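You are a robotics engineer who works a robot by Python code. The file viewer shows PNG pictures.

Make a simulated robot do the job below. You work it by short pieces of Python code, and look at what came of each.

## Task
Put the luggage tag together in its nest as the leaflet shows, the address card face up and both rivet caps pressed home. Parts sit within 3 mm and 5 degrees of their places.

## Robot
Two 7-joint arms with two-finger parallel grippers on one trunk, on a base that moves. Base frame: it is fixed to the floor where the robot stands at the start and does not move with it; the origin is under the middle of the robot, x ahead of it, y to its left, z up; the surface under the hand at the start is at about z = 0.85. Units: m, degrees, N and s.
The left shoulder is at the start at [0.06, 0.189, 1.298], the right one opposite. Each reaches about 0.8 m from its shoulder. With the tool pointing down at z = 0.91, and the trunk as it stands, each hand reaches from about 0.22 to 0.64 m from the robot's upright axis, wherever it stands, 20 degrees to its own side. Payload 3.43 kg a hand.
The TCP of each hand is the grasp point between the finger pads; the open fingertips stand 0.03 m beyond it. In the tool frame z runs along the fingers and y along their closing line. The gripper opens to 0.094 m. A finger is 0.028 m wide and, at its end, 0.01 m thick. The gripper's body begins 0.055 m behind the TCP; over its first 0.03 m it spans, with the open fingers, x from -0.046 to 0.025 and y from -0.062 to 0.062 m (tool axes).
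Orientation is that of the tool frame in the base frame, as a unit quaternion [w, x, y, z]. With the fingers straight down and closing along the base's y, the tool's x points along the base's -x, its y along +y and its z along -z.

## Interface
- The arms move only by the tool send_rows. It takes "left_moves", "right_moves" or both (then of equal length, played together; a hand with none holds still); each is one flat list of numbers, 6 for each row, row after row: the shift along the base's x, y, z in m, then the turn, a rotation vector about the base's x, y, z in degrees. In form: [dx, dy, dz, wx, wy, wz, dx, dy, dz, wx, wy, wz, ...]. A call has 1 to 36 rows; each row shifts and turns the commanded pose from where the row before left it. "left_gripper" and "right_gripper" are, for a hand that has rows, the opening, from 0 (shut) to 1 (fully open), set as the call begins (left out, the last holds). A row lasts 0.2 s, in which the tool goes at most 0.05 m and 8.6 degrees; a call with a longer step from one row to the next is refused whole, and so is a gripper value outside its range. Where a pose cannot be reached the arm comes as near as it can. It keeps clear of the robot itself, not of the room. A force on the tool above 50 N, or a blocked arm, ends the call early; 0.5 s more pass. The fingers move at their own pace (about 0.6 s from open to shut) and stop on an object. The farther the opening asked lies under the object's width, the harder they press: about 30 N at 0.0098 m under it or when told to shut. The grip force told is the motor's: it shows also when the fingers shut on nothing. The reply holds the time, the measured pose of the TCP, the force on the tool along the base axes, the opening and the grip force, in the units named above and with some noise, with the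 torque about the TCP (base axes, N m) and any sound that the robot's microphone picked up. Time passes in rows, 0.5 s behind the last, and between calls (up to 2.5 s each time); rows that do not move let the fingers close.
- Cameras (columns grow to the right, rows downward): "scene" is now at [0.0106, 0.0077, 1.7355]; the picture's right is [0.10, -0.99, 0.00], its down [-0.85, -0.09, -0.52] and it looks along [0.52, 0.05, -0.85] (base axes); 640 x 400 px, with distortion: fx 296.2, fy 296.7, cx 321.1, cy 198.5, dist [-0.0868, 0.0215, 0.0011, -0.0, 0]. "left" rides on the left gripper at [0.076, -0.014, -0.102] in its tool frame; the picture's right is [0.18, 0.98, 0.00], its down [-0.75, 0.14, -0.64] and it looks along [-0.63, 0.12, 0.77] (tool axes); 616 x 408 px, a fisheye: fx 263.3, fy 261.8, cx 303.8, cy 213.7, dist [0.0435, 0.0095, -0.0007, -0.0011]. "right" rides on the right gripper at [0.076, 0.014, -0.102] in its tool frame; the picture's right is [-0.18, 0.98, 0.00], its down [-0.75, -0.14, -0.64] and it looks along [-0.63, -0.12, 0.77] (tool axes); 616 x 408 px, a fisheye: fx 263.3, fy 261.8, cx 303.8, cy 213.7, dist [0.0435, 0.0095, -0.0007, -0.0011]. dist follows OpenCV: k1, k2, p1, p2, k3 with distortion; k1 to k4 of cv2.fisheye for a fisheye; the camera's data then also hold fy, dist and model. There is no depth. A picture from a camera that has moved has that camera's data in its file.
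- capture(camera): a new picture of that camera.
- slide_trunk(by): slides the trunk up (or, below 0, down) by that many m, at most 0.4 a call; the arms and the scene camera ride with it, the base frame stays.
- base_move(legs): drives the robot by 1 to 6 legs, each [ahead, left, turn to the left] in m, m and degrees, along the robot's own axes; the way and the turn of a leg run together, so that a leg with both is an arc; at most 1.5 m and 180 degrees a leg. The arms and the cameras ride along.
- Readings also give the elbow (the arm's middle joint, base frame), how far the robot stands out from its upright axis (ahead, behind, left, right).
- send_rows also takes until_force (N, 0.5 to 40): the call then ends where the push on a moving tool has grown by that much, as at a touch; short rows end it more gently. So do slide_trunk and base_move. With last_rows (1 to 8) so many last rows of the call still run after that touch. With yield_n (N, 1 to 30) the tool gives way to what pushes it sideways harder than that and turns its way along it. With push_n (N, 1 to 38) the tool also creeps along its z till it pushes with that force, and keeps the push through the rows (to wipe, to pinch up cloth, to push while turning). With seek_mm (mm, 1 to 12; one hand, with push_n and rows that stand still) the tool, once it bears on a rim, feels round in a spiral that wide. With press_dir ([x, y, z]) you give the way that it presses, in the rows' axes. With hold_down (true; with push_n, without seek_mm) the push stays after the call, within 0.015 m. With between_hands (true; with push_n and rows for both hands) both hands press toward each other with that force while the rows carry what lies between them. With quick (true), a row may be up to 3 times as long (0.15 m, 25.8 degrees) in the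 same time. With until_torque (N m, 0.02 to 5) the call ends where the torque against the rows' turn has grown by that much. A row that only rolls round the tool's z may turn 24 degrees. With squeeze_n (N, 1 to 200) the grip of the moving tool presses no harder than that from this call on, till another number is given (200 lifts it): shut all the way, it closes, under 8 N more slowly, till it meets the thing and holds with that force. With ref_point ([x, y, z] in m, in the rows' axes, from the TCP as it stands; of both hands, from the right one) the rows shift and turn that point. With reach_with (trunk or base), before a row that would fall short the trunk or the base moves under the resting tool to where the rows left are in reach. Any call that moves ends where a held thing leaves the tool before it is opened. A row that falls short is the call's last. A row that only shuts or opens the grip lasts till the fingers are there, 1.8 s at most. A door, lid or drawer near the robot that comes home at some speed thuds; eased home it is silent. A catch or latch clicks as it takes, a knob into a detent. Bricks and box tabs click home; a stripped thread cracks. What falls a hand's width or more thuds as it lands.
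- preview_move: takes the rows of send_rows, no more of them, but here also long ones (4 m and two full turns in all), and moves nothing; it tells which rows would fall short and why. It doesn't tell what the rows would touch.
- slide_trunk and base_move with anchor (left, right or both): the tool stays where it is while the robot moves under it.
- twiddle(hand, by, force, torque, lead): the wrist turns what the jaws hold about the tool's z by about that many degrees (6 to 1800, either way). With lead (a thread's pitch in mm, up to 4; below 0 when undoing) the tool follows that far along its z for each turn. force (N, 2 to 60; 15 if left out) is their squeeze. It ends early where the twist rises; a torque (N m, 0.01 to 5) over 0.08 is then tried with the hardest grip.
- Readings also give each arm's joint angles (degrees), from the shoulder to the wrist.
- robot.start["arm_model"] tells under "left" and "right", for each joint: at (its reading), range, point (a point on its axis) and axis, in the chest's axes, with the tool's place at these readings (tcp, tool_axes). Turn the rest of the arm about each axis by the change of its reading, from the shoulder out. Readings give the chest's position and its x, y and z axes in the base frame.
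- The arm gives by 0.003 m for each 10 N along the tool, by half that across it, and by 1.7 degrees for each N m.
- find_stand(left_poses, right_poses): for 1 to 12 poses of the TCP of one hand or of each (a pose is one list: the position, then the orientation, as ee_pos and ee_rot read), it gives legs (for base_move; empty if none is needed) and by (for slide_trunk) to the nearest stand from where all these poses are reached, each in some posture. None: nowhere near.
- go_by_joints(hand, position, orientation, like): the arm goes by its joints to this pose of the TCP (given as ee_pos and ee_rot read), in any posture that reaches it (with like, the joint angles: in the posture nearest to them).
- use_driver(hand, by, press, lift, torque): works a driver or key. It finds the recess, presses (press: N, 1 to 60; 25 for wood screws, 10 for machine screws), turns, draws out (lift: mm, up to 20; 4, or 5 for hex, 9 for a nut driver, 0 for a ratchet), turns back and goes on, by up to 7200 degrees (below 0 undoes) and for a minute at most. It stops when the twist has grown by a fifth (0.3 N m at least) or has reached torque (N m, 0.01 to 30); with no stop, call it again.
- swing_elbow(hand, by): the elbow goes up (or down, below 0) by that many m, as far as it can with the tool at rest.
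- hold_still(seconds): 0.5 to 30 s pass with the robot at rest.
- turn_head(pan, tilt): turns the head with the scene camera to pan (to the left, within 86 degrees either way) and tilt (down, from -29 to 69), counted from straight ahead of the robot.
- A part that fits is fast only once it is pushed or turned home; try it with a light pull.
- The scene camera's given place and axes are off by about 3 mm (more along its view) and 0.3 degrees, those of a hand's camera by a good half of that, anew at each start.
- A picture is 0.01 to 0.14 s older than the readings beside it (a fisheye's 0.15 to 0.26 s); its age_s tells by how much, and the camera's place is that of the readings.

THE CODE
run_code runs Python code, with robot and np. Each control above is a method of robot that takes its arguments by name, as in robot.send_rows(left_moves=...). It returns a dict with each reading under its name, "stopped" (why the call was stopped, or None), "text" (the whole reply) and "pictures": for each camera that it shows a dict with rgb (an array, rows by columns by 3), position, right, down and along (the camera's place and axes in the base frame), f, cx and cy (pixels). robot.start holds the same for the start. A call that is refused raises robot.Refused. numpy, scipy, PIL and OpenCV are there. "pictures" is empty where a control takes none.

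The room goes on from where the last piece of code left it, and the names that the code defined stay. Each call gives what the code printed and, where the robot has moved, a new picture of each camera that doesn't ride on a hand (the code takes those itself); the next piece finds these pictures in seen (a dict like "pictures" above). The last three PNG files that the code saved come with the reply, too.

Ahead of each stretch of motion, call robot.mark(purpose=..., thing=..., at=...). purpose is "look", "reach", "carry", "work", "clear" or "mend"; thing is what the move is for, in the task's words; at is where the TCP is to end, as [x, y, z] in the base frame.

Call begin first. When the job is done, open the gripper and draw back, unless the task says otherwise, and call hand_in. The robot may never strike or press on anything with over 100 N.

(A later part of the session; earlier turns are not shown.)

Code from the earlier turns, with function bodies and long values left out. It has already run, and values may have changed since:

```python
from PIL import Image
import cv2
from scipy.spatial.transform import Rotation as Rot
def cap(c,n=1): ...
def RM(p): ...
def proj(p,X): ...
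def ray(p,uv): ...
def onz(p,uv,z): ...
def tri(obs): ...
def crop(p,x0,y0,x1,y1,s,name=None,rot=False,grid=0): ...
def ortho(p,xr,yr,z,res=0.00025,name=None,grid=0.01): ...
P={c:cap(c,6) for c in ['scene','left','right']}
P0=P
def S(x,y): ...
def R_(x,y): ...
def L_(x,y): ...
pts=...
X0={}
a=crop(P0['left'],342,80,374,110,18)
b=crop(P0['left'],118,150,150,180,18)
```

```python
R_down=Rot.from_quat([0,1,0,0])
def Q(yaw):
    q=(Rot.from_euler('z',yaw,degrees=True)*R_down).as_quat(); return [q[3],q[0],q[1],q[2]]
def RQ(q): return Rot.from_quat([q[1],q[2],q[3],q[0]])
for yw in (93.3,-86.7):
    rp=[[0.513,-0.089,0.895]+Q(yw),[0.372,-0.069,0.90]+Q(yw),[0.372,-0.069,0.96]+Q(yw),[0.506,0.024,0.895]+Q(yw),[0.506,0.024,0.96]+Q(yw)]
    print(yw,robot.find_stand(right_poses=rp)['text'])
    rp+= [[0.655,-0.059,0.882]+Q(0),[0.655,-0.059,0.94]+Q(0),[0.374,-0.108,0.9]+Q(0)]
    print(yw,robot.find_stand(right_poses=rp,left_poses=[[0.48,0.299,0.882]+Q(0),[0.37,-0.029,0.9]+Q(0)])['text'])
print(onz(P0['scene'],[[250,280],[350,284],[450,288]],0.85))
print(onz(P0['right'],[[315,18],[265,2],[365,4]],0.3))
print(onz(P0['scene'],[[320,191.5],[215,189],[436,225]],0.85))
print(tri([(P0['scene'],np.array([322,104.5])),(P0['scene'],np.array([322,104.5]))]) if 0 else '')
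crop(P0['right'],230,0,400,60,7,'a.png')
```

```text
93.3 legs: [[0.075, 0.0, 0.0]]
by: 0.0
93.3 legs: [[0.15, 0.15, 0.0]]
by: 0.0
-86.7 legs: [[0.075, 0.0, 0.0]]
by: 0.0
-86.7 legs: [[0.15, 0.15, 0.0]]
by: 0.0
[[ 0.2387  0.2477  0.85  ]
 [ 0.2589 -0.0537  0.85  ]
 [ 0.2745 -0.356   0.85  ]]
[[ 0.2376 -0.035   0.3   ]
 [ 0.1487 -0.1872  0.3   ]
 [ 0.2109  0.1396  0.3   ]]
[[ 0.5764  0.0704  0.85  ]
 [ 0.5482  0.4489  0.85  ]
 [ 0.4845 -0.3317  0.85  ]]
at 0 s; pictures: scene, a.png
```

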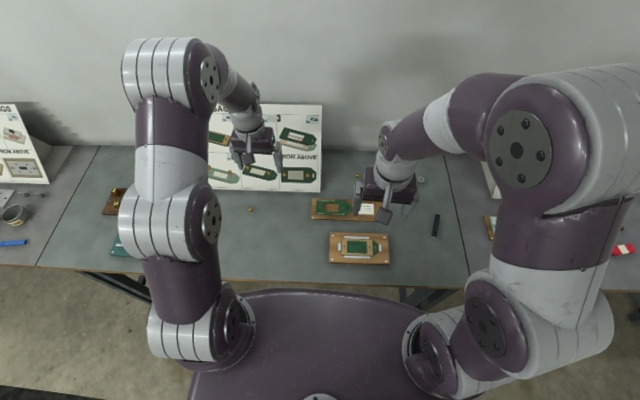

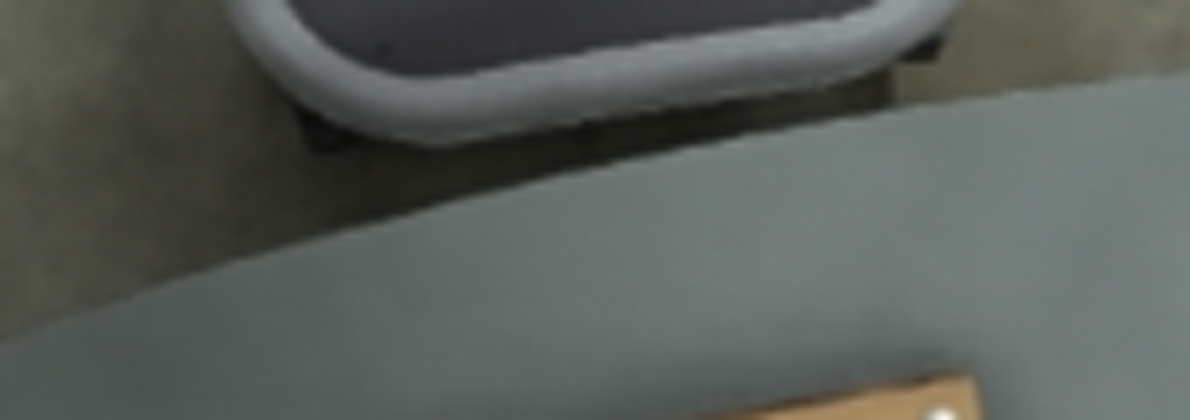

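```python
st=robot.start
def prev(hand,pos,yaw):
    d=np.array(pos)-np.array(st[hand+'_ee_pos'])
    r=robot.preview_move(**{hand+'_moves':list(d)+[0,0,yaw]})
    print(hand,pos,yaw,'::',r['text'])
for yw in (93.3,-86.7):
    prev('right',[0.513,-0.089,0.895],yw)
    prev('right',[0.506,0.024,0.895],yw)
    prev('right',[0.372,-0.069,0.895],yw)
prev('right',[0.655,-0.059,0.882],0)
for dx in (0.05,0.08,0.1,0.12):
    prev('right',[0.655-dx,-0.059,0.882],0)
    prev('right',[0.374-dx,-0.108,0.90],0)
prev('left',[0.48,0.299,0.882],0)
prev('left',[0.37,-0.029,0.9],0)
prev('left',[0.506,0.024,0.895],-86.7)
```

```text
right [0.513, -0.089, 0.895] 93.3 :: every row is in reach
right [0.506, 0.024, 0.895] 93.3 :: every row is in reach
right [0.372, -0.069, 0.895] 93.3 :: every row is in reach
right [0.513, -0.089, 0.895] -86.7 :: every row is in reach
right [0.506, 0.024, 0.895] -86.7 :: every row is in reach
right [0.372, -0.069, 0.895] -86.7 :: every row is in reach
right [0.655, -0.059, 0.882] 0 :: right hand would fall short: row 1 (row 1: joint 6 at its end (1 is at the shoulder); short by 0.066 m and 0.0 degrees; no clear posture reaches the last pose from here; it does with the base 0.1 m ahead and 0.0 to the left; with reach_with the robot looks for a place from which the rows are in reach)
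right [0.605, -0.059, 0.882] 0 :: right hand would fall short: row 1 (row 1: joint 6 at its end (1 is at the shoulder); short by 0.01 m and 0.0 degrees; the last pose is in reach with the trunk moved by -0.05 m; with reach_with the robot looks for a place from which the rows are in reach)
right [0.324, -0.108, 0.9] 0 :: every row is in reach
right [0.5750000000000001, -0.059, 0.882] 0 :: every row is in reach
right [0.294, -0.108, 0.9] 0 :: every row is in reach
right [0.555, -0.059, 0.882] 0 :: every row is in reach
right [0.274, -0.108, 0.9] 0 :: every row is in reach
right [0.535, -0.059, 0.882] 0 :: every row is in reach
right [0.254, -0.108, 0.9] 0 :: every row is in reach
left [0.48, 0.299, 0.882] 0 :: every row is in reach
left [0.37, -0.029, 0.9] 0 :: left hand would fall short: row 1 (row 1: the arm would meet the other arm; short by 0.04 m and 0.0 degrees; no clear posture reaches the last pose from here; it does with the base -0.1 m ahead and 0.0 to the left; it does with the tool turned by [-15.0, 0.0, 0.0] degrees about the base axes; with reach_with the robot looks for a place from which the rows are in reach)
left [0.506, 0.024, 0.895] -86.7 :: every row is in reach
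at 0 s; pictures: scene
```

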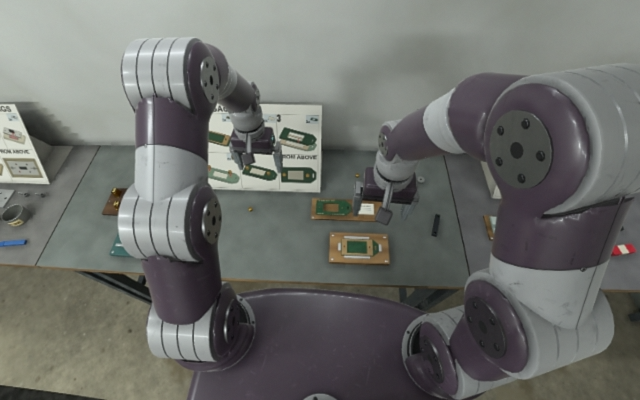

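```python
print('leaflet 3',tri([(P0['scene'],np.array([200+708/9,95+208/9])),(P0['right'],np.array([615.5-700/6,329.5-215/6]))]))
print('chest front',onz(P0['scene'],[320,288],1.3),onz(P0['scene'],[320,288],1.2))
r=robot.capture(camera='right'); print(r.keys()); print(r['text'])
ps=[robot.capture(camera='right')['pictures']['right'] for i in range(8)]
print(np.array([p['position'] for p in ps])); print(np.array([p['along'] for p in ps]))
print(np.std([p['rgb'].astype(float) for p in ps],0).mean())
```

```text
leaflet 3 (array([0.6899, 0.2115, 1.0797]), [array([ 0.3, -0.3]), array([ 0.4, -0.6])])
chest front [0.1224 0.0209 1.3   ] [0.1481 0.0239 1.2   ]
dict_keys(['stopped', 'text', 'taken', 'pictures'])
taken
[[ 0.2622 -0.0762  1.289 ]
 [ 0.2622 -0.0762  1.289 ]
 [ 0.2622 -0.0762  1.289 ]
 [ 0.2622 -0.0762  1.289 ]
 [ 0.2622 -0.0762  1.289 ]
 [ 0.2622 -0.0762  1.289 ]
 [ 0.2622 -0.0762  1.289 ]
 [ 0.2622 -0.0762  1.289 ]]
[[ 0.6309 -0.119  -0.7667]
 [ 0.6309 -0.119  -0.7667]
 [ 0.6309 -0.119  -0.7667]
 [ 0.6309 -0.119  -0.7667]
 [ 0.6309 -0.119  -0.7667]
 [ 0.6309 -0.119  -0.7667]
 [ 0.6309 -0.119  -0.7667]
 [ 0.6309 -0.119  -0.7667]]
3.664814837228475
at 0 s; pictures: none, as the robot has not moved
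```

```python
LOG=[]
def show(r,h='right'):
    global st
    st=r; LOG.append(r)
    print('t',r['time_s'],'stopped',r['stopped'])
    for hh in ([h] if h!='both' else ['left','right']):
        R=RQ(r[hh+'_ee_rot']); e=(R*R_down.inv()).as_euler('zyx',degrees=True)
        print(hh,'pos',r[hh+'_ee_pos'],'yaw,ry,rx',e.round(2),'F',r[hh+'_contact_force'],'T',r[hh+'_wrist_torque'],'open',r[hh+'_opening'],'gf',r[hh+'_gripper_force'])
    known=set(robot.start.keys())
    for k in r:
        if k not in known: print('  ',k,r[k])
robot.mark(purpose='reach',thing='address card',at=[0.423,-0.09,1.186])
r=robot.base_move(legs=[[0.085,0,0]])
print(r['text']); show(r,'both')
P1={c:cap(c,6) for c in ['scene','left','right']}
for c in P1: print(c,P1[c]['position'],P1[c]['along'])
ortho(P1['right'],(0.31,0.58),(-0.19,0.11),0.868,0.00028,'a.png',0.02)
crop(P1['right'],0,0,616,408,2,'b.png')
crop(P1['left'],0,0,616,408,2,'c.png')
```

```text
time_s: 1.7
left_ee_pos: [0.5664, 0.2184, 1.1265]
left_ee_rot: [-0.002, 0.0, 1.0, -0.001]
left_contact_force: [-1.5, 0.5, -1.3]
left_wrist_torque: [0.0, 0.01, 0.01]
left_opening: 0.0942
left_gripper_force: 0.1
left_joint angles: [3.9, 34.5, 7.9, 98.8, 0.0, 38.9, -4.0]
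left_elbow: [0.3685, 0.2031, 1.5208]
right_ee_pos: [0.425, -0.0915, 1.1859]
right_ee_rot: [0.0, -0.001, 1.0, 0.0]
right_contact_force: [0.1, 0.3, 0.4]
right_wrist_torque: [-0.01, -0.04, -0.04]
right_opening: 0.0942
right_gripper_force: 0.1
right_joint angles: [-19.6, 6.3, 14.8, 123.1, 0.0, 35.8, 19.7]
right_elbow: [0.2448, -0.1541, 1.5898]
trunk travel left (down, up): [-0.87, 0.12]
robot x, y, heading: [0.0861, 0.0029, 0.1]
stands out: [0.527, 0.231, 0.28, 0.272]
chest position: [0.0882, -0.0001, 1.2971]
chest axes: [[1.0, 0.0, -0.0026], [0.0, 1.0, -0.0004], [0.0026, 0.0004, 1.0]]
head pan, tilt: [5.9, 58.5]
t 1.7 stopped None
left pos [0.5664, 0.2184, 1.1265] yaw,ry,rx [ 0.    0.23 -0.11] F [-1.5, 0.5, -1.3] T [0.0, 0.01, 0.01] open 0.0942 gf 0.1
right pos [0.425, -0.0915, 1.1859] yaw,ry,rx [ 0.11  0.   -0.  ] F [0.1, 0.3, 0.4] T [-0.01, -0.04, -0.04] open 0.0942 gf 0.1
scene [0.098  0.0077 1.7355] [ 0.5171  0.0538 -0.8543]
left [0.4923 0.2047 1.2288] [ 0.6284  0.1171 -0.769 ]
right [ 0.3475 -0.0751  1.2891] [ 0.6294 -0.119  -0.7679]
at 2 s; pictures: scene, a.png, b.png, c.png
```

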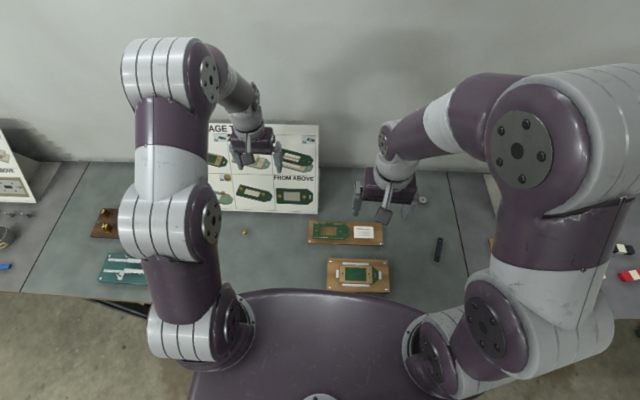

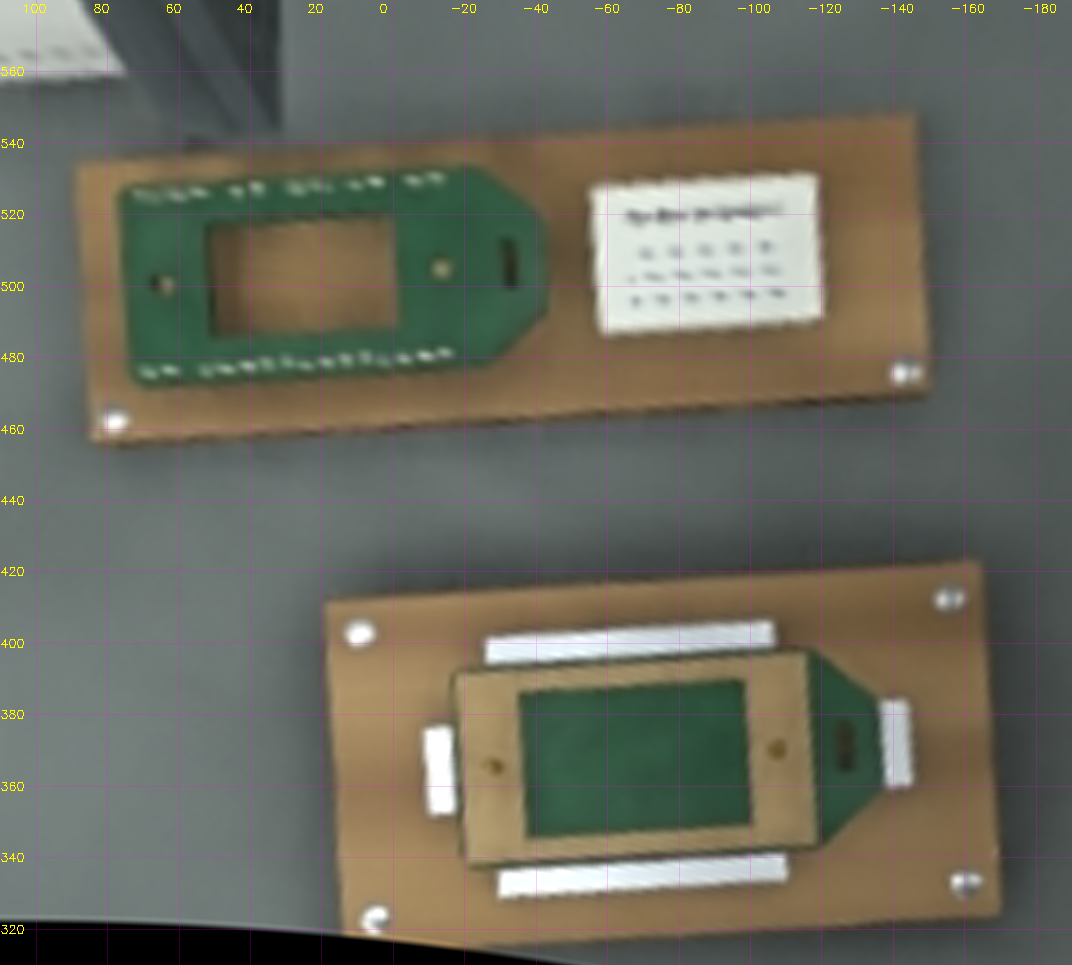

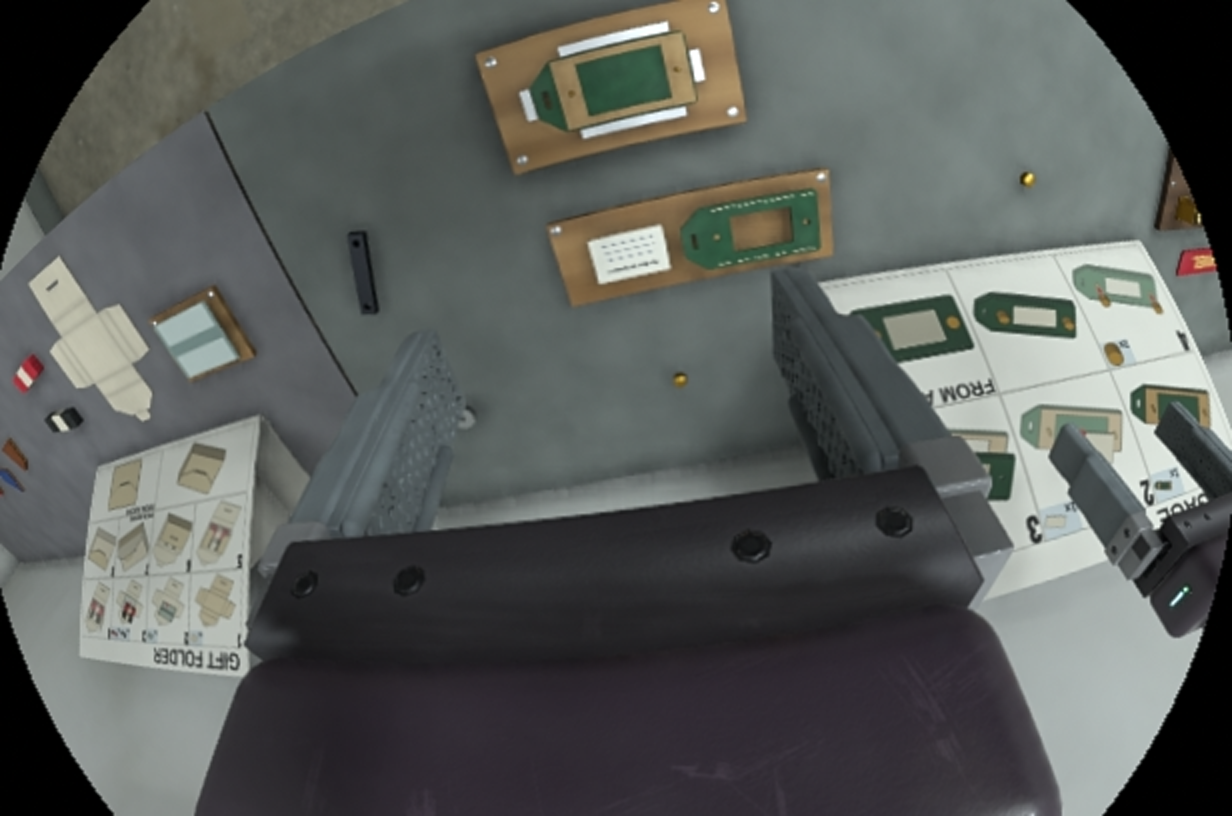

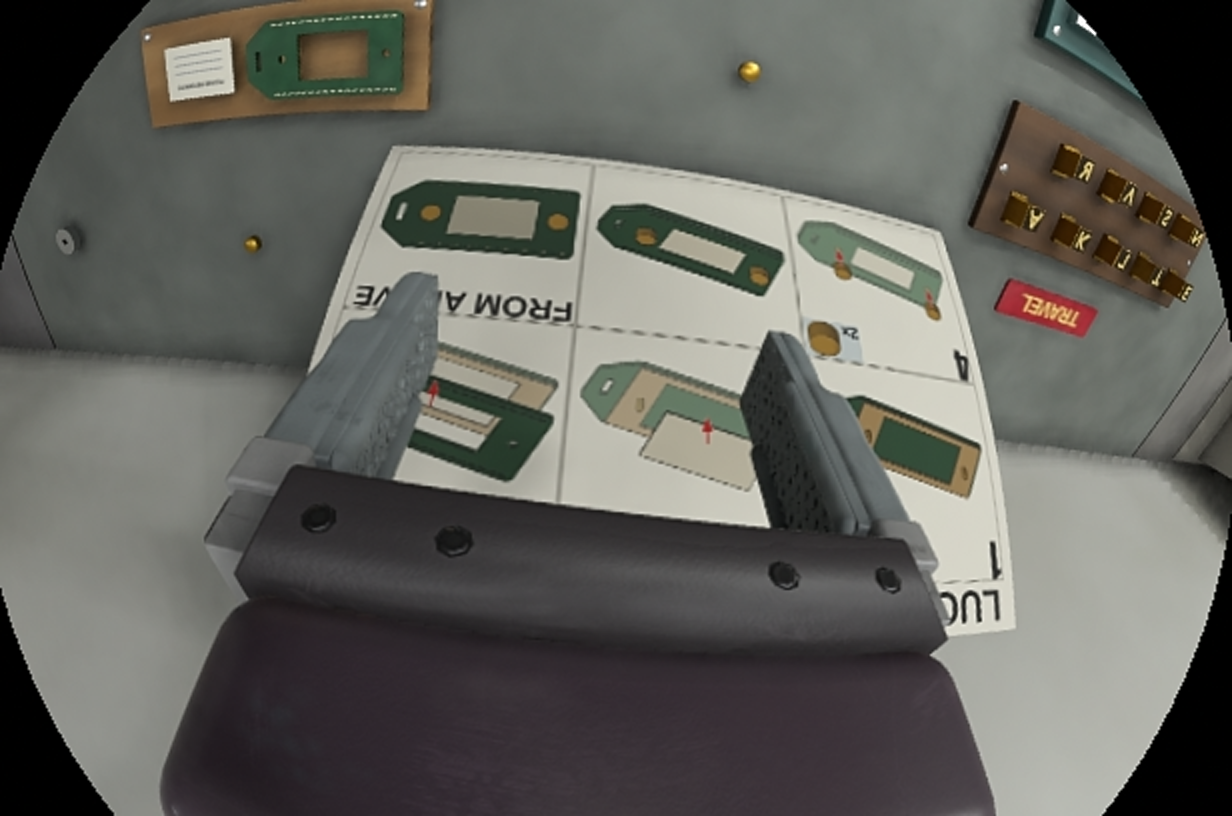

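```python
CMD={'right':[np.array([0.4245,-0.0905,1.186]),R_down],'left':[np.array([0.5664,0.2184,1.126]),R_down]}
def RY(yaw): return Rot.from_euler('z',yaw,degrees=True)*R_down
def plan(h,pos,R=None,via=(),n=None,vmax=0.04,wmax=8.0,nmin=3):
    p0,R0=CMD[h]; R=R0 if R is None else R
    C=np.array([p0]+[np.array(v,float) for v in via]+[np.array(pos,float)])
    from math import comb
    t=np.linspace(0,1,400); k=len(C)-1
    B=sum(comb(k,i)*(t**i*(1-t)**(k-i))[:,None]*C[i] for i in range(k+1))
    s=np.r_[0,np.cumsum(np.linalg.norm(np.diff(B,axis=0),axis=1))]+t*1e-9
    rv=(R*R0.inv()).as_rotvec(degrees=True)
    if n is None: n=int(max(nmin,np.ceil(1.5*s[-1]/vmax),np.ceil(1.5*np.linalg.norm(rv)/wmax)))
    u=np.linspace(0,1,n+1); u=3*u**2-2*u**3
    Pth=np.stack([np.interp(u*s[-1],s,B[:,j]) for j in range(3)],1)
    return np.c_[np.diff(Pth,axis=0),np.diff(u)[:,None]*rv],[np.array(pos,float),R],Pth
def go(h,pos,R=None,via=(),n=None,grip=None,vmax=0.04,still=0,**kw):
    rows,c,_=plan(h,pos,R,via,n,vmax)
    if still: rows=np.r_[rows,np.zeros((still,6))]
    a={h+'_moves':[float(x) for x in rows.ravel()]}
    if grip is not None: a[h+'_gripper']=float(grip)
    r=robot.send_rows(**a,**kw); CMD[h]=c; show(r,h); return r
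tgt=[0.511,-0.088,0.94]
robot.mark(purpose='reach',thing='address card',at=tgt)
r=go('right',tgt,RY(93.2),via=[[0.511,-0.088,1.08]],grip=0.062/0.094)
print(r['pictures'].keys())
V={}
def snap(name,h='right',n=8):
    p=cap(h,n); p['st']=st; p['cmd']=[CMD[h][0].copy(),CMD[h][1]]; V[name]=p
    print(name,'cam',p['position'],'in tool(cmd)',CMD[h][1].inv().apply(p['position']-CMD[h][0]),'in tool(meas)',RQ(st[h+'_ee_rot']).inv().apply(p['position']-np.array(st[h+'_ee_pos'])))
    return p
p=snap('card_hi')
crop(p,0,0,616,408,2,'a.png')
ortho(p,(0.45,0.57),(-0.16,0.1),0.868,0.0002,'b.png',0.01)
```

```text
t 6.3 stopped None
right pos [0.5101, -0.0892, 0.9402] yaw,ry,rx [93.24 -0.   -0.16] F [-0.1, -0.6, -0.7] T [0.01, 0.0, -0.02] open 0.0619 gf 0.1
   right joints allow a turn about the tool's z of [250.0, -90.0]
dict_keys([])
card_hi cam [ 0.4996 -0.1631  1.0441] in tool(cmd) [ 0.0743  0.0156 -0.1041] in tool(meas) [ 0.0735  0.0147 -0.1037]
at 6 s; pictures: scene, a.png, b.png
```

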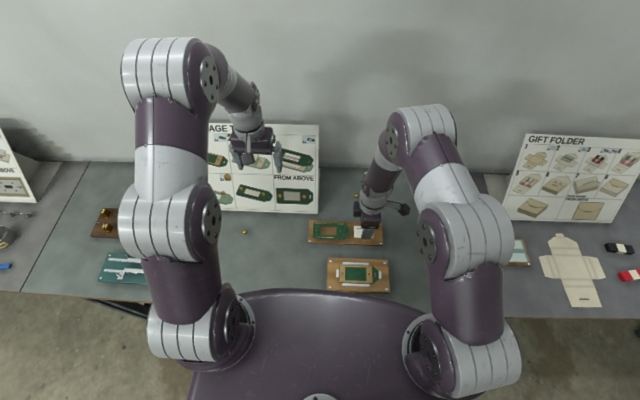

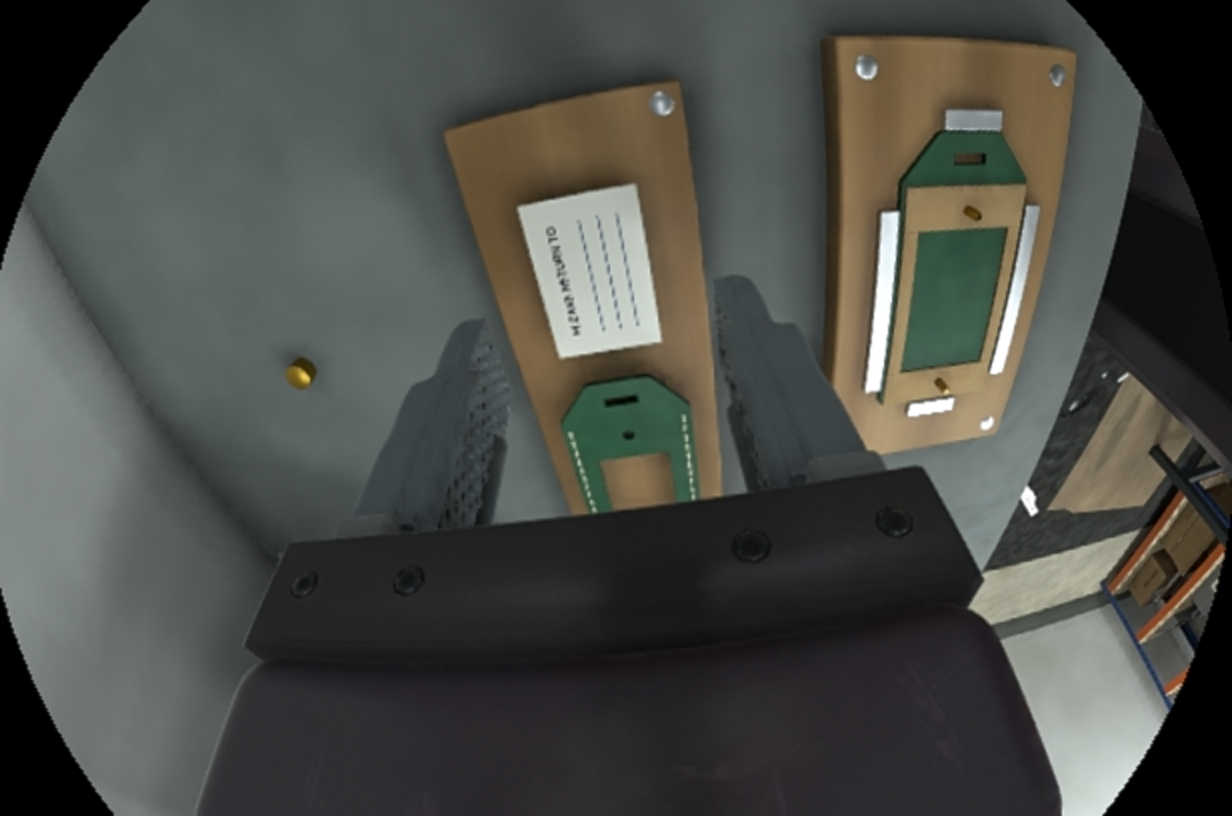

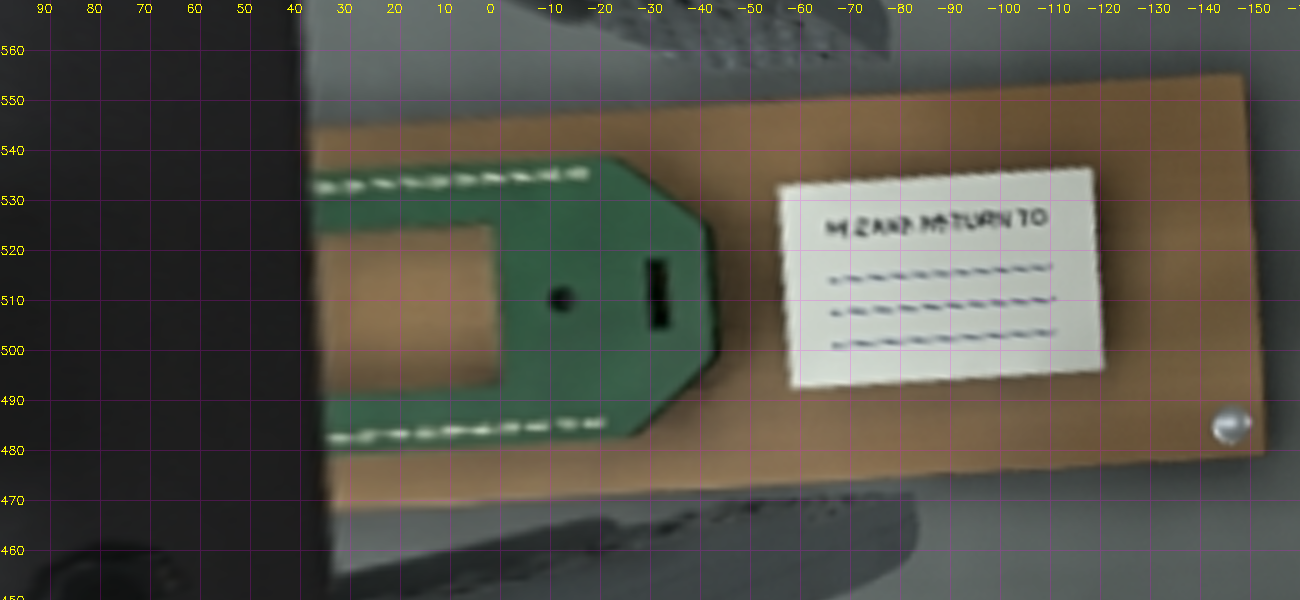

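```python
crop(p,420,40,540,220,7,'a.png',grid=10)
crop(p,200,80,400,260,6,'b.png',grid=10)
ortho(p,(0.315,0.435),(-0.175,0.025),0.869,0.00016,'c.png',0.01)
```

```text
at 6 s; pictures: a.png, b.png, c.png
```

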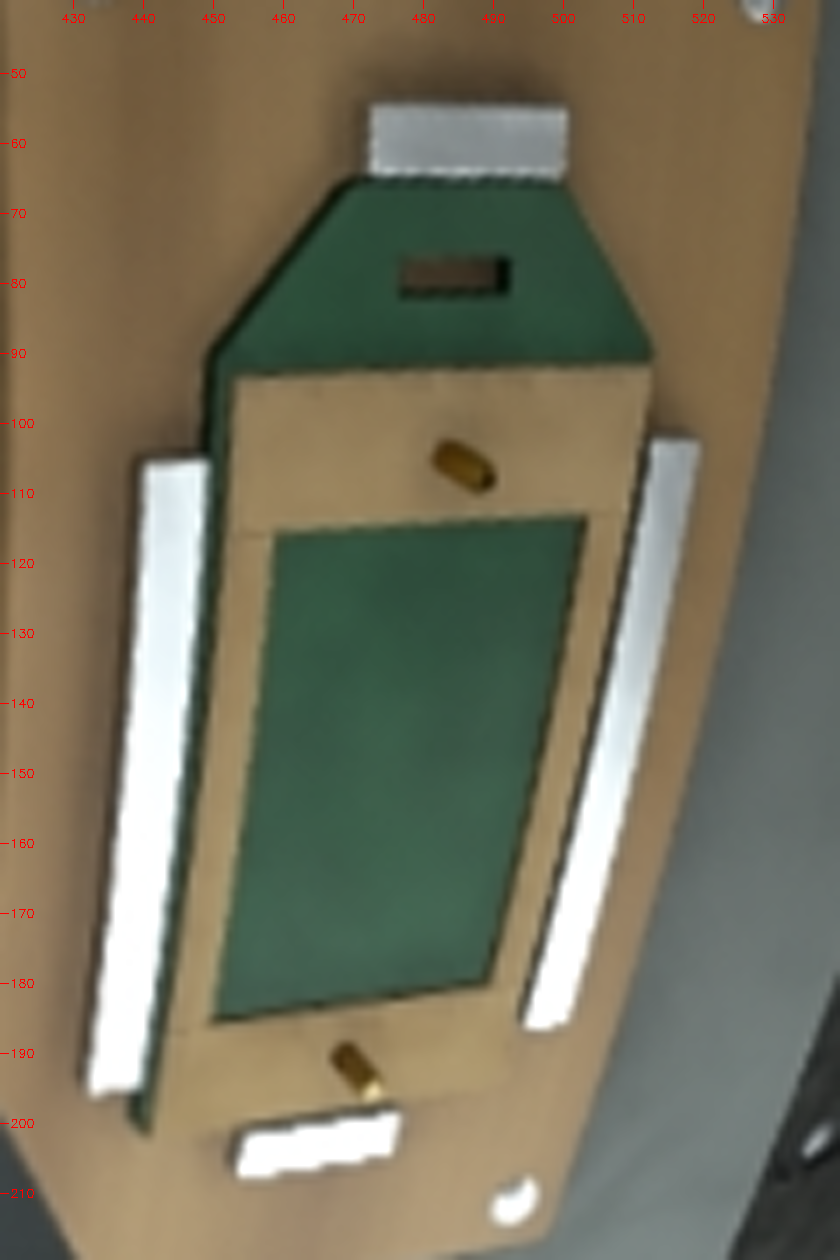

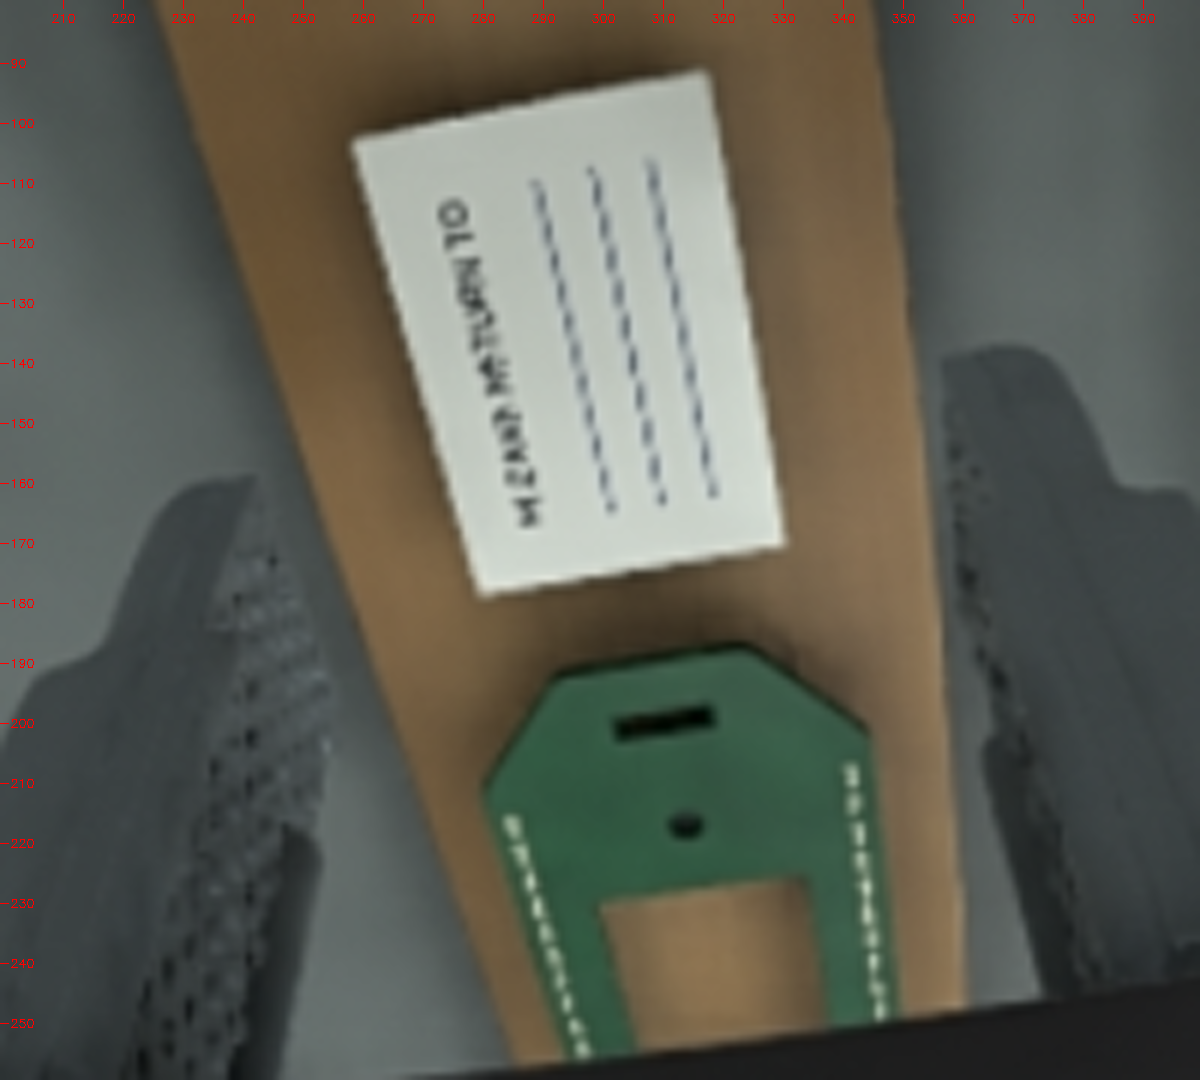

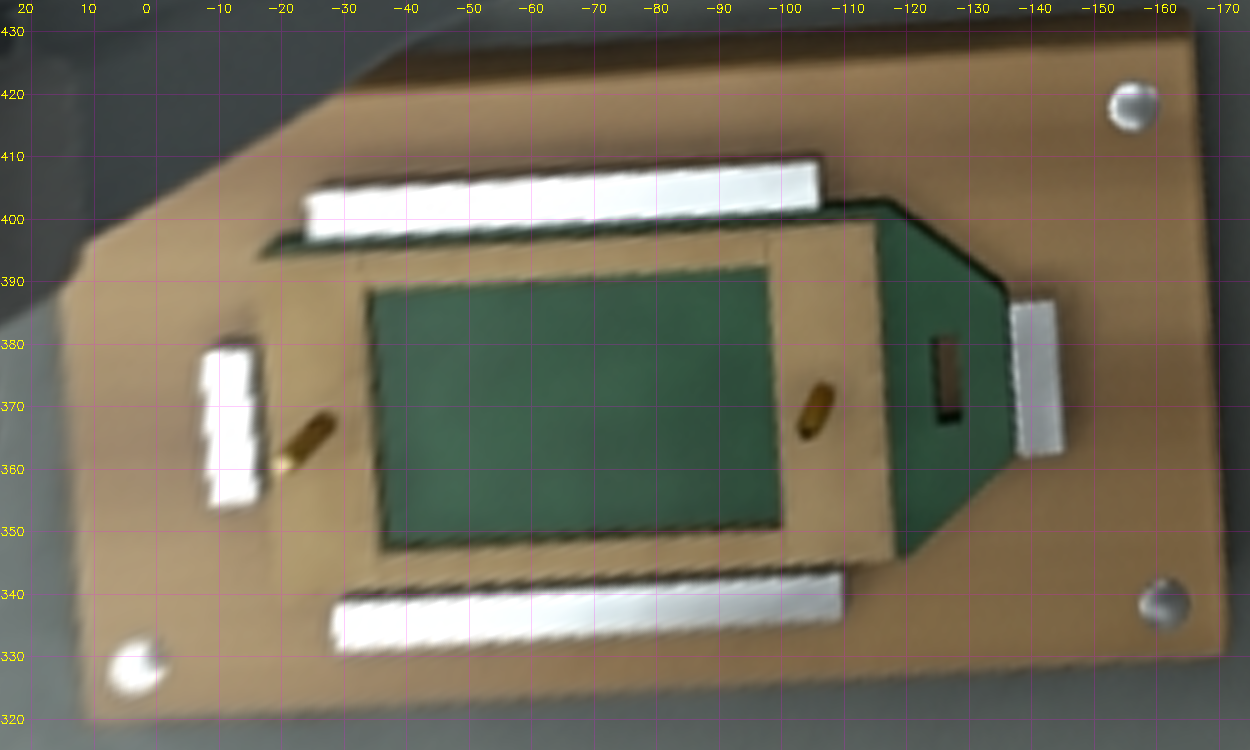

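```python
from scipy.optimize import least_squares
from scipy.ndimage import map_coordinates, gaussian_filter1d
# rectangles: cx,cy,z,angle(deg),L(along y),W(along x), sign(+1 solid,-1 hole)
M={'card':[0.5145,-0.088,0.868,3.2,0.062,0.040,1],
'tray':[0.512,-0.031,0.856,3.2,0.240,0.080,1],
'win':[0.5075,0.0255,0.869,3.2,0.052,0.032,-1],
'board':[0.372,-0.0765,0.864,3.2,0.184,0.100,1],
'pocket':[0.3698,-0.0665,0.869,3.2,0.064,0.042,-1],
'wfar':[0.402,-0.0645,0.867,3.2,0.082,0.008,1],
'wnear':[0.3355,-0.068,0.867,3.2,0.082,0.008,1],
'wR':[0.373,-0.1405,0.867,3.2,0.008,0.025,1],
'wL':[0.3655,-0.010,0.867,3.2,0.008,0.025,1]}
M={k:np.array(v,float) for k,v in M.items()}
def corners(m):
    a=np.radians(m[3]); ex=np.array([np.cos(a),np.sin(a),0]); ey=np.array([-np.sin(a),np.cos(a),0]); c=m[:3]
    return np.array([c+sx*ex*m[5]/2+sy*ey*m[4]/2 for sx,sy in [(1,-1),(1,1),(-1,1),(-1,-1)]])  # edges: far,left,near,right
def moved(p,d):
    q=dict(p); R=RM(p); Rn=Rot.from_rotvec(d[3:6]).as_matrix()@R
    q['position']=p['position']+d[:3]@R; q['right'],q['down'],q['along']=Rn; return q
def samp(img,uv):
    return np.stack([map_coordinates(img[...,c].astype(float),[uv[...,1],uv[...,0]],order=1,mode='nearest') for c in range(3)],-1)
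def tool_of(p,h='right'):
    Rc=np.array([[-0.1849,0.9828,0],[-0.7539,-0.1418,-0.6415],[-0.6304,-0.1186,0.7671]]) if h=='right' else np.array([[0.1849,0.9828,0],[-0.7539,0.1418,-0.6415],[-0.6304,0.1186,0.7671]])
    q=dict(p); q['position']=np.array([0.076,0.014 if h=='right' else -0.014,-0.102]); q['right'],q['down'],q['along']=Rc; return q
def gmask(p,op,h='right',extra=()):
    q=tool_of(p,h); m=np.zeros(p['rgb'].shape[:2],np.uint8)
    boxes=[((-0.05,0.027),(-0.064,0.064),(-0.1,-0.053))]
    for s in (1,-1):
        boxes+=[((-0.014,0.014),(s*(op/2-0.001),s*(op/2+0.011)),(-0.06,0.031)),((-0.016,0.016),(s*(op/2-0.001),s*(op/2+0.018)),(-0.06,0.008))]
    for b in boxes+list(extra):
        X=np.array([[x,y,z] for x in np.linspace(*b[0],4) for y in np.linspace(*b[1],4) for z in np.linspace(*b[2],4)])
        cv2.fillConvexPoly(m,cv2.convexHull(proj(q,X).round().astype(np.int32)),1)
    m|=(p['rgb'].max(2)<6).astype(np.uint8)&(np.hypot(*np.meshgrid(np.arange(616)-304,np.arange(408)-214))>290)
    return cv2.dilate(m,np.ones((9,9),np.uint8))
def find_edge(p,A,B,out,mask=None,win=2.0,step=2.5,hidden_only=False,thr=5):
    # out: outward normal of the solid; returns t, uv, normal, weight
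    n=int(np.linalg.norm(proj(p,A)-proj(p,B))/step)
    if n<2: return None
    mar=1.0/n
    t=np.linspace(mar,1-mar,max(1,min(n-1,30))); X=A+t[:,None]*(B-A)
    uv=proj(p,X); tg=proj(p,X+(B-A)*1e-3)-uv; tg/=np.linalg.norm(tg,axis=1,keepdims=True); nr=np.c_[-tg[:,1],tg[:,0]]
    nr*=np.sign(np.sum(nr*(proj(p,X+out*1e-4)-uv),1))[:,None]
    side=np.sum(nr*(proj(p,X-[0,0,0.001])-uv),1)  # px of side face per mm
    s=np.arange(-win-1.5,win+1.51,0.1)
    pr=samp(p['rgb'],uv[:,None]+s[None,:,None]*nr[:,None])
    for k in (-1,1): pr=pr+samp(p['rgb'],uv[:,None]+s[None,:,None]*nr[:,None]+k*0.8*tg[:,None])
    g=np.linalg.norm(gaussian_filter1d(pr/3,5,axis=1,order=1),axis=2)*10
    g[:,np.abs(s)>win]=0; i=g.argmax(1); ok=(np.abs(s[i])<win-0.15)&(g.max(1)>thr)
    H,W=p['rgb'].shape[:2]
    ok&=(uv[:,0]>3)&(uv[:,0]<W-4)&(uv[:,1]>3)&(uv[:,1]<H-4)
    if mask is not None: ok&=mask[np.clip(uv[:,1].round().astype(int),0,H-1),np.clip(uv[:,0].round().astype(int),0,W-1)]==0
    if hidden_only: ok&=side<0.05
    if ok.sum()<1: return None
    w=np.where(side<0.05,1,0.5)/np.sqrt(max(1,ok.sum()/5))
    return t[ok],(uv+s[i][:,None]*nr)[ok],nr[ok],w[ok]
def rect_obs(p,M,names,mask,win):
    O=[]
    for k in names:
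        C=corners(M[k])
        for e in range(4):
            A,B=C[e],C[(e+1)%4]; out=((A+B)/2-M[k][:3]); out=out/np.linalg.norm(out)*M[k][6]
            f=find_edge(p,A,B,out,mask,win,hidden_only=k in('tray','board','win','pocket'))
            if f is not None: O.append((k,e)+f)
    return O
def rect_res(p,M,O):
    if not O: return np.zeros(0)
    Cs={k:corners(M[k]) for k in set(o[0] for o in O)}
    X=np.concatenate([Cs[k][e]+t[:,None]*(Cs[k][(e+1)%4]-Cs[k][e]) for k,e,t,uv,nr,w in O])
    return np.sum((proj(p,X)-np.concatenate([o[3] for o in O]))*np.concatenate([o[4] for o in O]),1)*np.concatenate([o[5] for o in O])
def locate(p,names,mask,wins=(4,3,2,1.5),d0=None):
    d=np.zeros(6) if d0 is None else d0
    for win in wins:
        O=rect_obs(moved(p,d),M,names,mask,win)
        s=least_squares(lambda x:np.r_[rect_res(moved(p,x),M,O)/0.2,x[:3]/0.003,x[3:]/0.005],d,loss='soft_l1',x_scale=1e-3); d=s.x
    return d,O,np.std(rect_res(moved(p,d),M,O))
def draw(p,polys,box,s,name):
    x0,y0,x1,y1=box; im=crop(p,x0,y0,x1,y1,s).copy()
    for C in polys:
        X=np.concatenate([np.linspace(C[i],C[(i+1)%len(C)],12) for i in range(len(C))])
        uv=(proj(p,X)-[x0,y0]+.5)*s-.5
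        cv2.polylines(im,[(uv*16).round().astype(np.int32)],True,(255,0,0),1,cv2.LINE_AA,4)
    Image.fromarray(im).save(name)
VW={}
def addview(name,p,h,op,names,extra=(),d0=None):
    mask=gmask(p,op,h,extra) if h!='scene' else None
    d,O,e=locate(p,names,mask,d0=d0)
    VW[name]=dict(p=p,h=h,op=op,names=names,mask=mask,d=d,O=O); print(name,(d*1000).round(2),'rms',round(e,3),len(O))
    return moved(p,d)
alln=list(M)
addview('r0',P0['right'],'right',0.094,alln); addview('r1',P1['right'],'right',0.094,alln)
addview('l0',P0['left'],'left',0.094,alln); addview('l1',P1['left'],'left',0.094,alln)
addview('s1',P1['scene'],'scene',0,[k for k in alln if k[0]!='w' or k=='win'])
q=addview('card_hi',V['card_hi'],'right',0.062,alln)
draw(q,[corners(m) for m in M.values()],(200,10,560,270),3.5,'a.png')
```

```text
r0 [  0.21   2.35 -10.88   0.11   0.79 -10.39] rms 0.286 22
r1 [ 2.6   6.5  -5.51 -1.37  5.75 -4.61] rms 0.301 32
l0 [ -2.61   5.17 -16.89  10.14 -24.35 -14.4 ] rms 0.239 14
l1 [ -0.73  -0.07  -9.44  20.27 -10.28  -7.37] rms 0.179 9
s1 [  1.95 -11.41   6.46   9.8   -3.43 -12.71] rms 0.457 16
card_hi [-0.22  0.63  0.76 -3.71 -0.79 -2.03] rms 0.26 27
at 6 s; pictures: a.png
```

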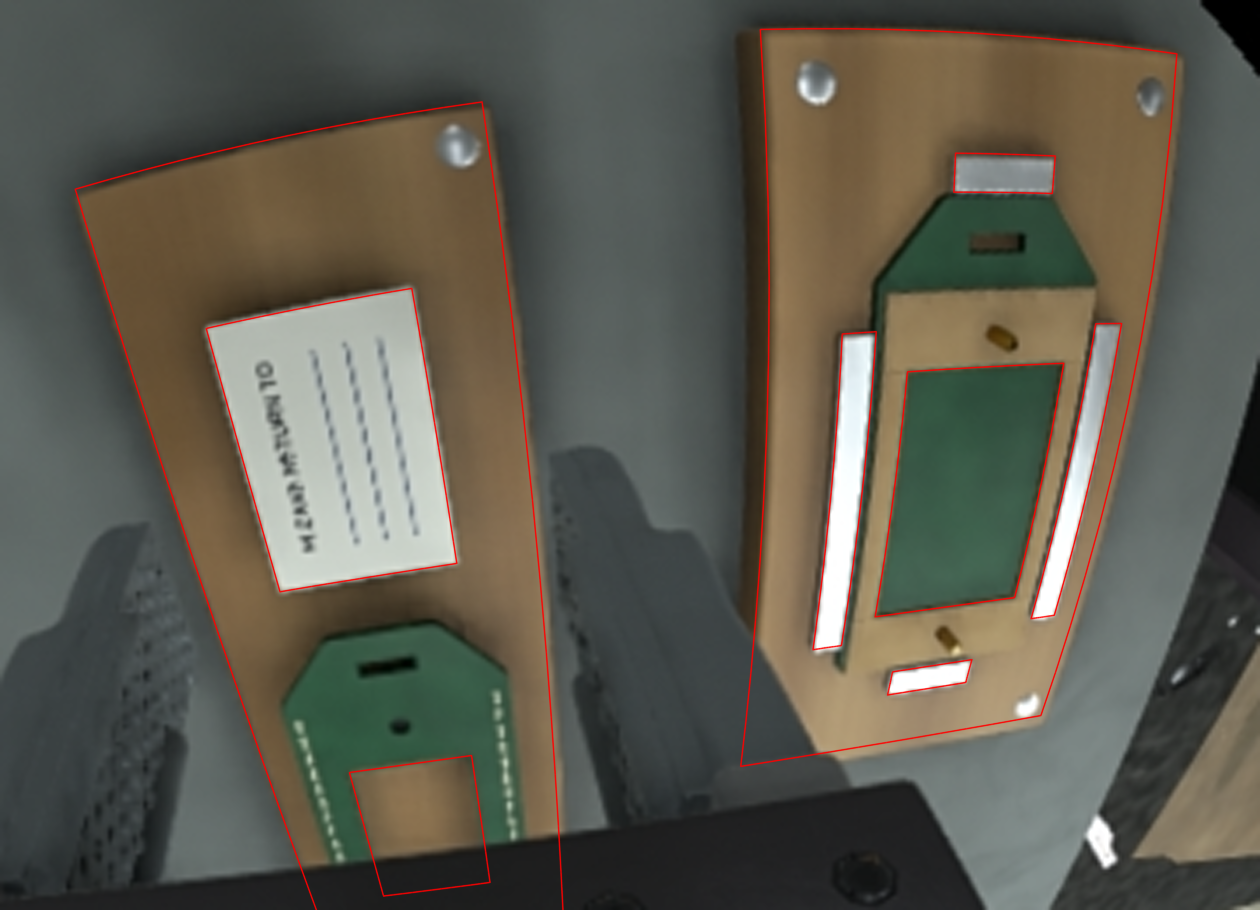

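```python
HE={'right':np.zeros(6),'left':np.zeros(6),'scene':np.zeros(6)}
WHITE=('card','wfar','wnear','wR','wL')
def BA(iters=3,win=1.8,verbose=True):
    global M
    ks=list(M); vs=list(VW); hs=list(HE)
    for it in range(iters):
        for v in VW.values():
            v['O']=rect_obs(moved(v['p'],v['d']),M,v['names'],v['mask'],win+(1 if it==0 else 0))
            v['wb']=np.concatenate([o[5]*(o[0] in WHITE[1:]) for o in v['O']]); v['cb']=np.concatenate([o[5]*(o[0]=='card') for o in v['O']])
        x0=np.r_[np.concatenate([M[k][:6]*[1,1,1,1e-3,1,1] for k in ks]),np.concatenate([HE[h] for h in hs]),np.concatenate([VW[v]['d'] for v in vs]),0,0]
        def unpack(x):
            Mm={k:np.r_[x[6*i:6*i+6]*[1,1,1,1e3,1,1],M[k][6]] for i,k in enumerate(ks)}; o=6*len(ks)
            H={h:x[o+6*i:o+6*i+6] for i,h in enumerate(hs)}; o+=18
            return Mm,H,{v:x[o+6*i:o+6*i+6] for i,v in enumerate(vs)}
        def f(x):
            Mm,H,D=unpack(x); r=[]
            for v in vs:
                w=VW[v]; r.append((rect_res(moved(w['p'],D[v]),Mm,w['O'])+w['wb']*x[-1]*1e3+w['cb']*x[-2]*1e3)/0.2)
                e=D[v]-H[w['h']]; k=2 if v[-1]=='0' and len(v)==2 else 1
                r.append(np.r_[e[:3]/(0.0008*k),e[3:]/0.002])
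            for h in hs:
                k=1.8 if h=='scene' else 1; r.append(np.r_[H[h][:3]/(0.0013*k),H[h][3:]/(0.003*k)])
            r.append((x[:6*len(ks)]-x0[:6*len(ks)])/0.005)
            for k in ('wfar','wnear','wR','wL','pocket'): r.append([(Mm[k][3]-Mm['board'][3])/(0.02 if k!='pocket' else 0.5)])
            for k in ('wnear','wR','wL'): r.append([(Mm[k][2]-Mm['wfar'][2])/0.00005])
            r.append(x[-2:]*1e3/0.3)
            return np.concatenate(r)
        s=least_squares(f,x0,loss='soft_l1',f_scale=1.5,x_scale=1e-3,max_nfev=15)
        M,H,D=unpack(s.x)
        for h in hs: HE[h]=H[h]
        for v in vs: VW[v]['d']=D[v]
    sd=np.sqrt(np.diag(np.linalg.inv(s.jac.T@s.jac)))*1000
    if verbose:
        for i,k in enumerate(ks): print(k,(M[k][:6]*[1e3,1e3,1e3,1,1e3,1e3]).round(2),sd[6*i:6*i+6].round(2))
        for h in hs: print('HE',h,(HE[h]*1000).round(2))
        for v in vs: print(v,((VW[v]['d']-HE[VW[v]['h']])*1000).round(2),np.std(rect_res(moved(VW[v]['p'],VW[v]['d']),M,VW[v]['O'])).round(3))
        print('bias',s.x[-2:]*1e3)
BA()
def cam(v): return moved(VW[v]['p'],VW[v]['d'])
def fingers(op,w=0.014,z0=-0.02,z1=0.03):
    return [np.array([[w,s*op/2,z0],[w,s*op/2,z1],[-w,s*op/2,z1],[-w,s*op/2,z0]]) for s in (1,-1)]+[np.array([[w,s*op/2,z1],[w,s*(op/2+.01),z1],[w,s*(op/2+.01),z1-.02],[w,s*op/2,z1-.02]]) for s in (1,-1)]
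q=tool_of(V['card_hi']); q['rgb']=np.clip(q['rgb']*1.7,0,255).astype(np.uint8)
draw(q,fingers(0.0619),(195,120,410,270),6,'a.png')
q=tool_of(P1['right']); q['rgb']=np.clip(q['rgb']*1.4,0,255).astype(np.uint8)
draw(q,fingers(0.0942),(170,120,440,270),5,'b.png')
```

```text
card [512.74 -87.32 867.62   3.19  62.06  39.94] [0.8  0.82 1.24 0.17 0.27 0.2 ]
tray [509.18 -29.44 859.46   3.32 239.34  79.21] [0.79 0.82 1.3  0.13 0.69 0.28]
win [506.17  25.39 869.2    2.99  51.86  32.01] [0.79 0.79 1.24 0.27 0.37 0.19]
board [371.69 -78.04 866.33   3.32 178.36  99.17] [0.77 0.81 1.25 0.13 0.51 0.33]
pocket [371.22 -67.4  871.79   3.36  62.9   41.09] [0.75 0.8  1.24 0.19 0.24 0.22]
wfar [403.46 -65.38 871.23   3.32  79.83   7.07] [0.74 0.8  1.23 0.13 0.43 0.28]
wnear [338.84 -68.86 871.21   3.32  80.1    7.06] [0.78 0.84 1.23 0.13 0.51 0.31]
wR [ 375.47 -139.54  871.24    3.32    7.28   23.99] [0.8  0.86 1.23 0.13 0.23 0.29]
wL [368.01 -12.95 871.23   3.32   7.26  24.28] [0.79 0.79 1.23 0.13 0.33 0.54]
HE right [ 1.25  0.32  1.74  1.11  0.15 -1.56]
HE left [ 1.53  0.34 -1.15  0.43 -1.16 -1.35]
HE scene [ 2.08  2.25  2.22 -0.94  0.11  0.6 ]
r0 [ 0.45 -0.13 -1.8  -0.77  0.28 -0.06] 0.096
r1 [-0.05  0.89  0.53  1.42  0.13  0.71] 0.131
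l0 [ 1.38  0.05 -3.16  0.41 -1.17 -0.12] 0.102
l1 [ 0.16  0.11  0.1  -0.22  0.6  -0.46] 0.085
s1 [ 0.21  0.23  0.22 -0.13  0.02  0.08] 0.332
card_hi [ 0.35 -0.64  0.38 -0.05 -0.34 -1.42] 0.077
bias [ 0.1864 -0.0176]
at 6 s; pictures: a.png, b.png
```

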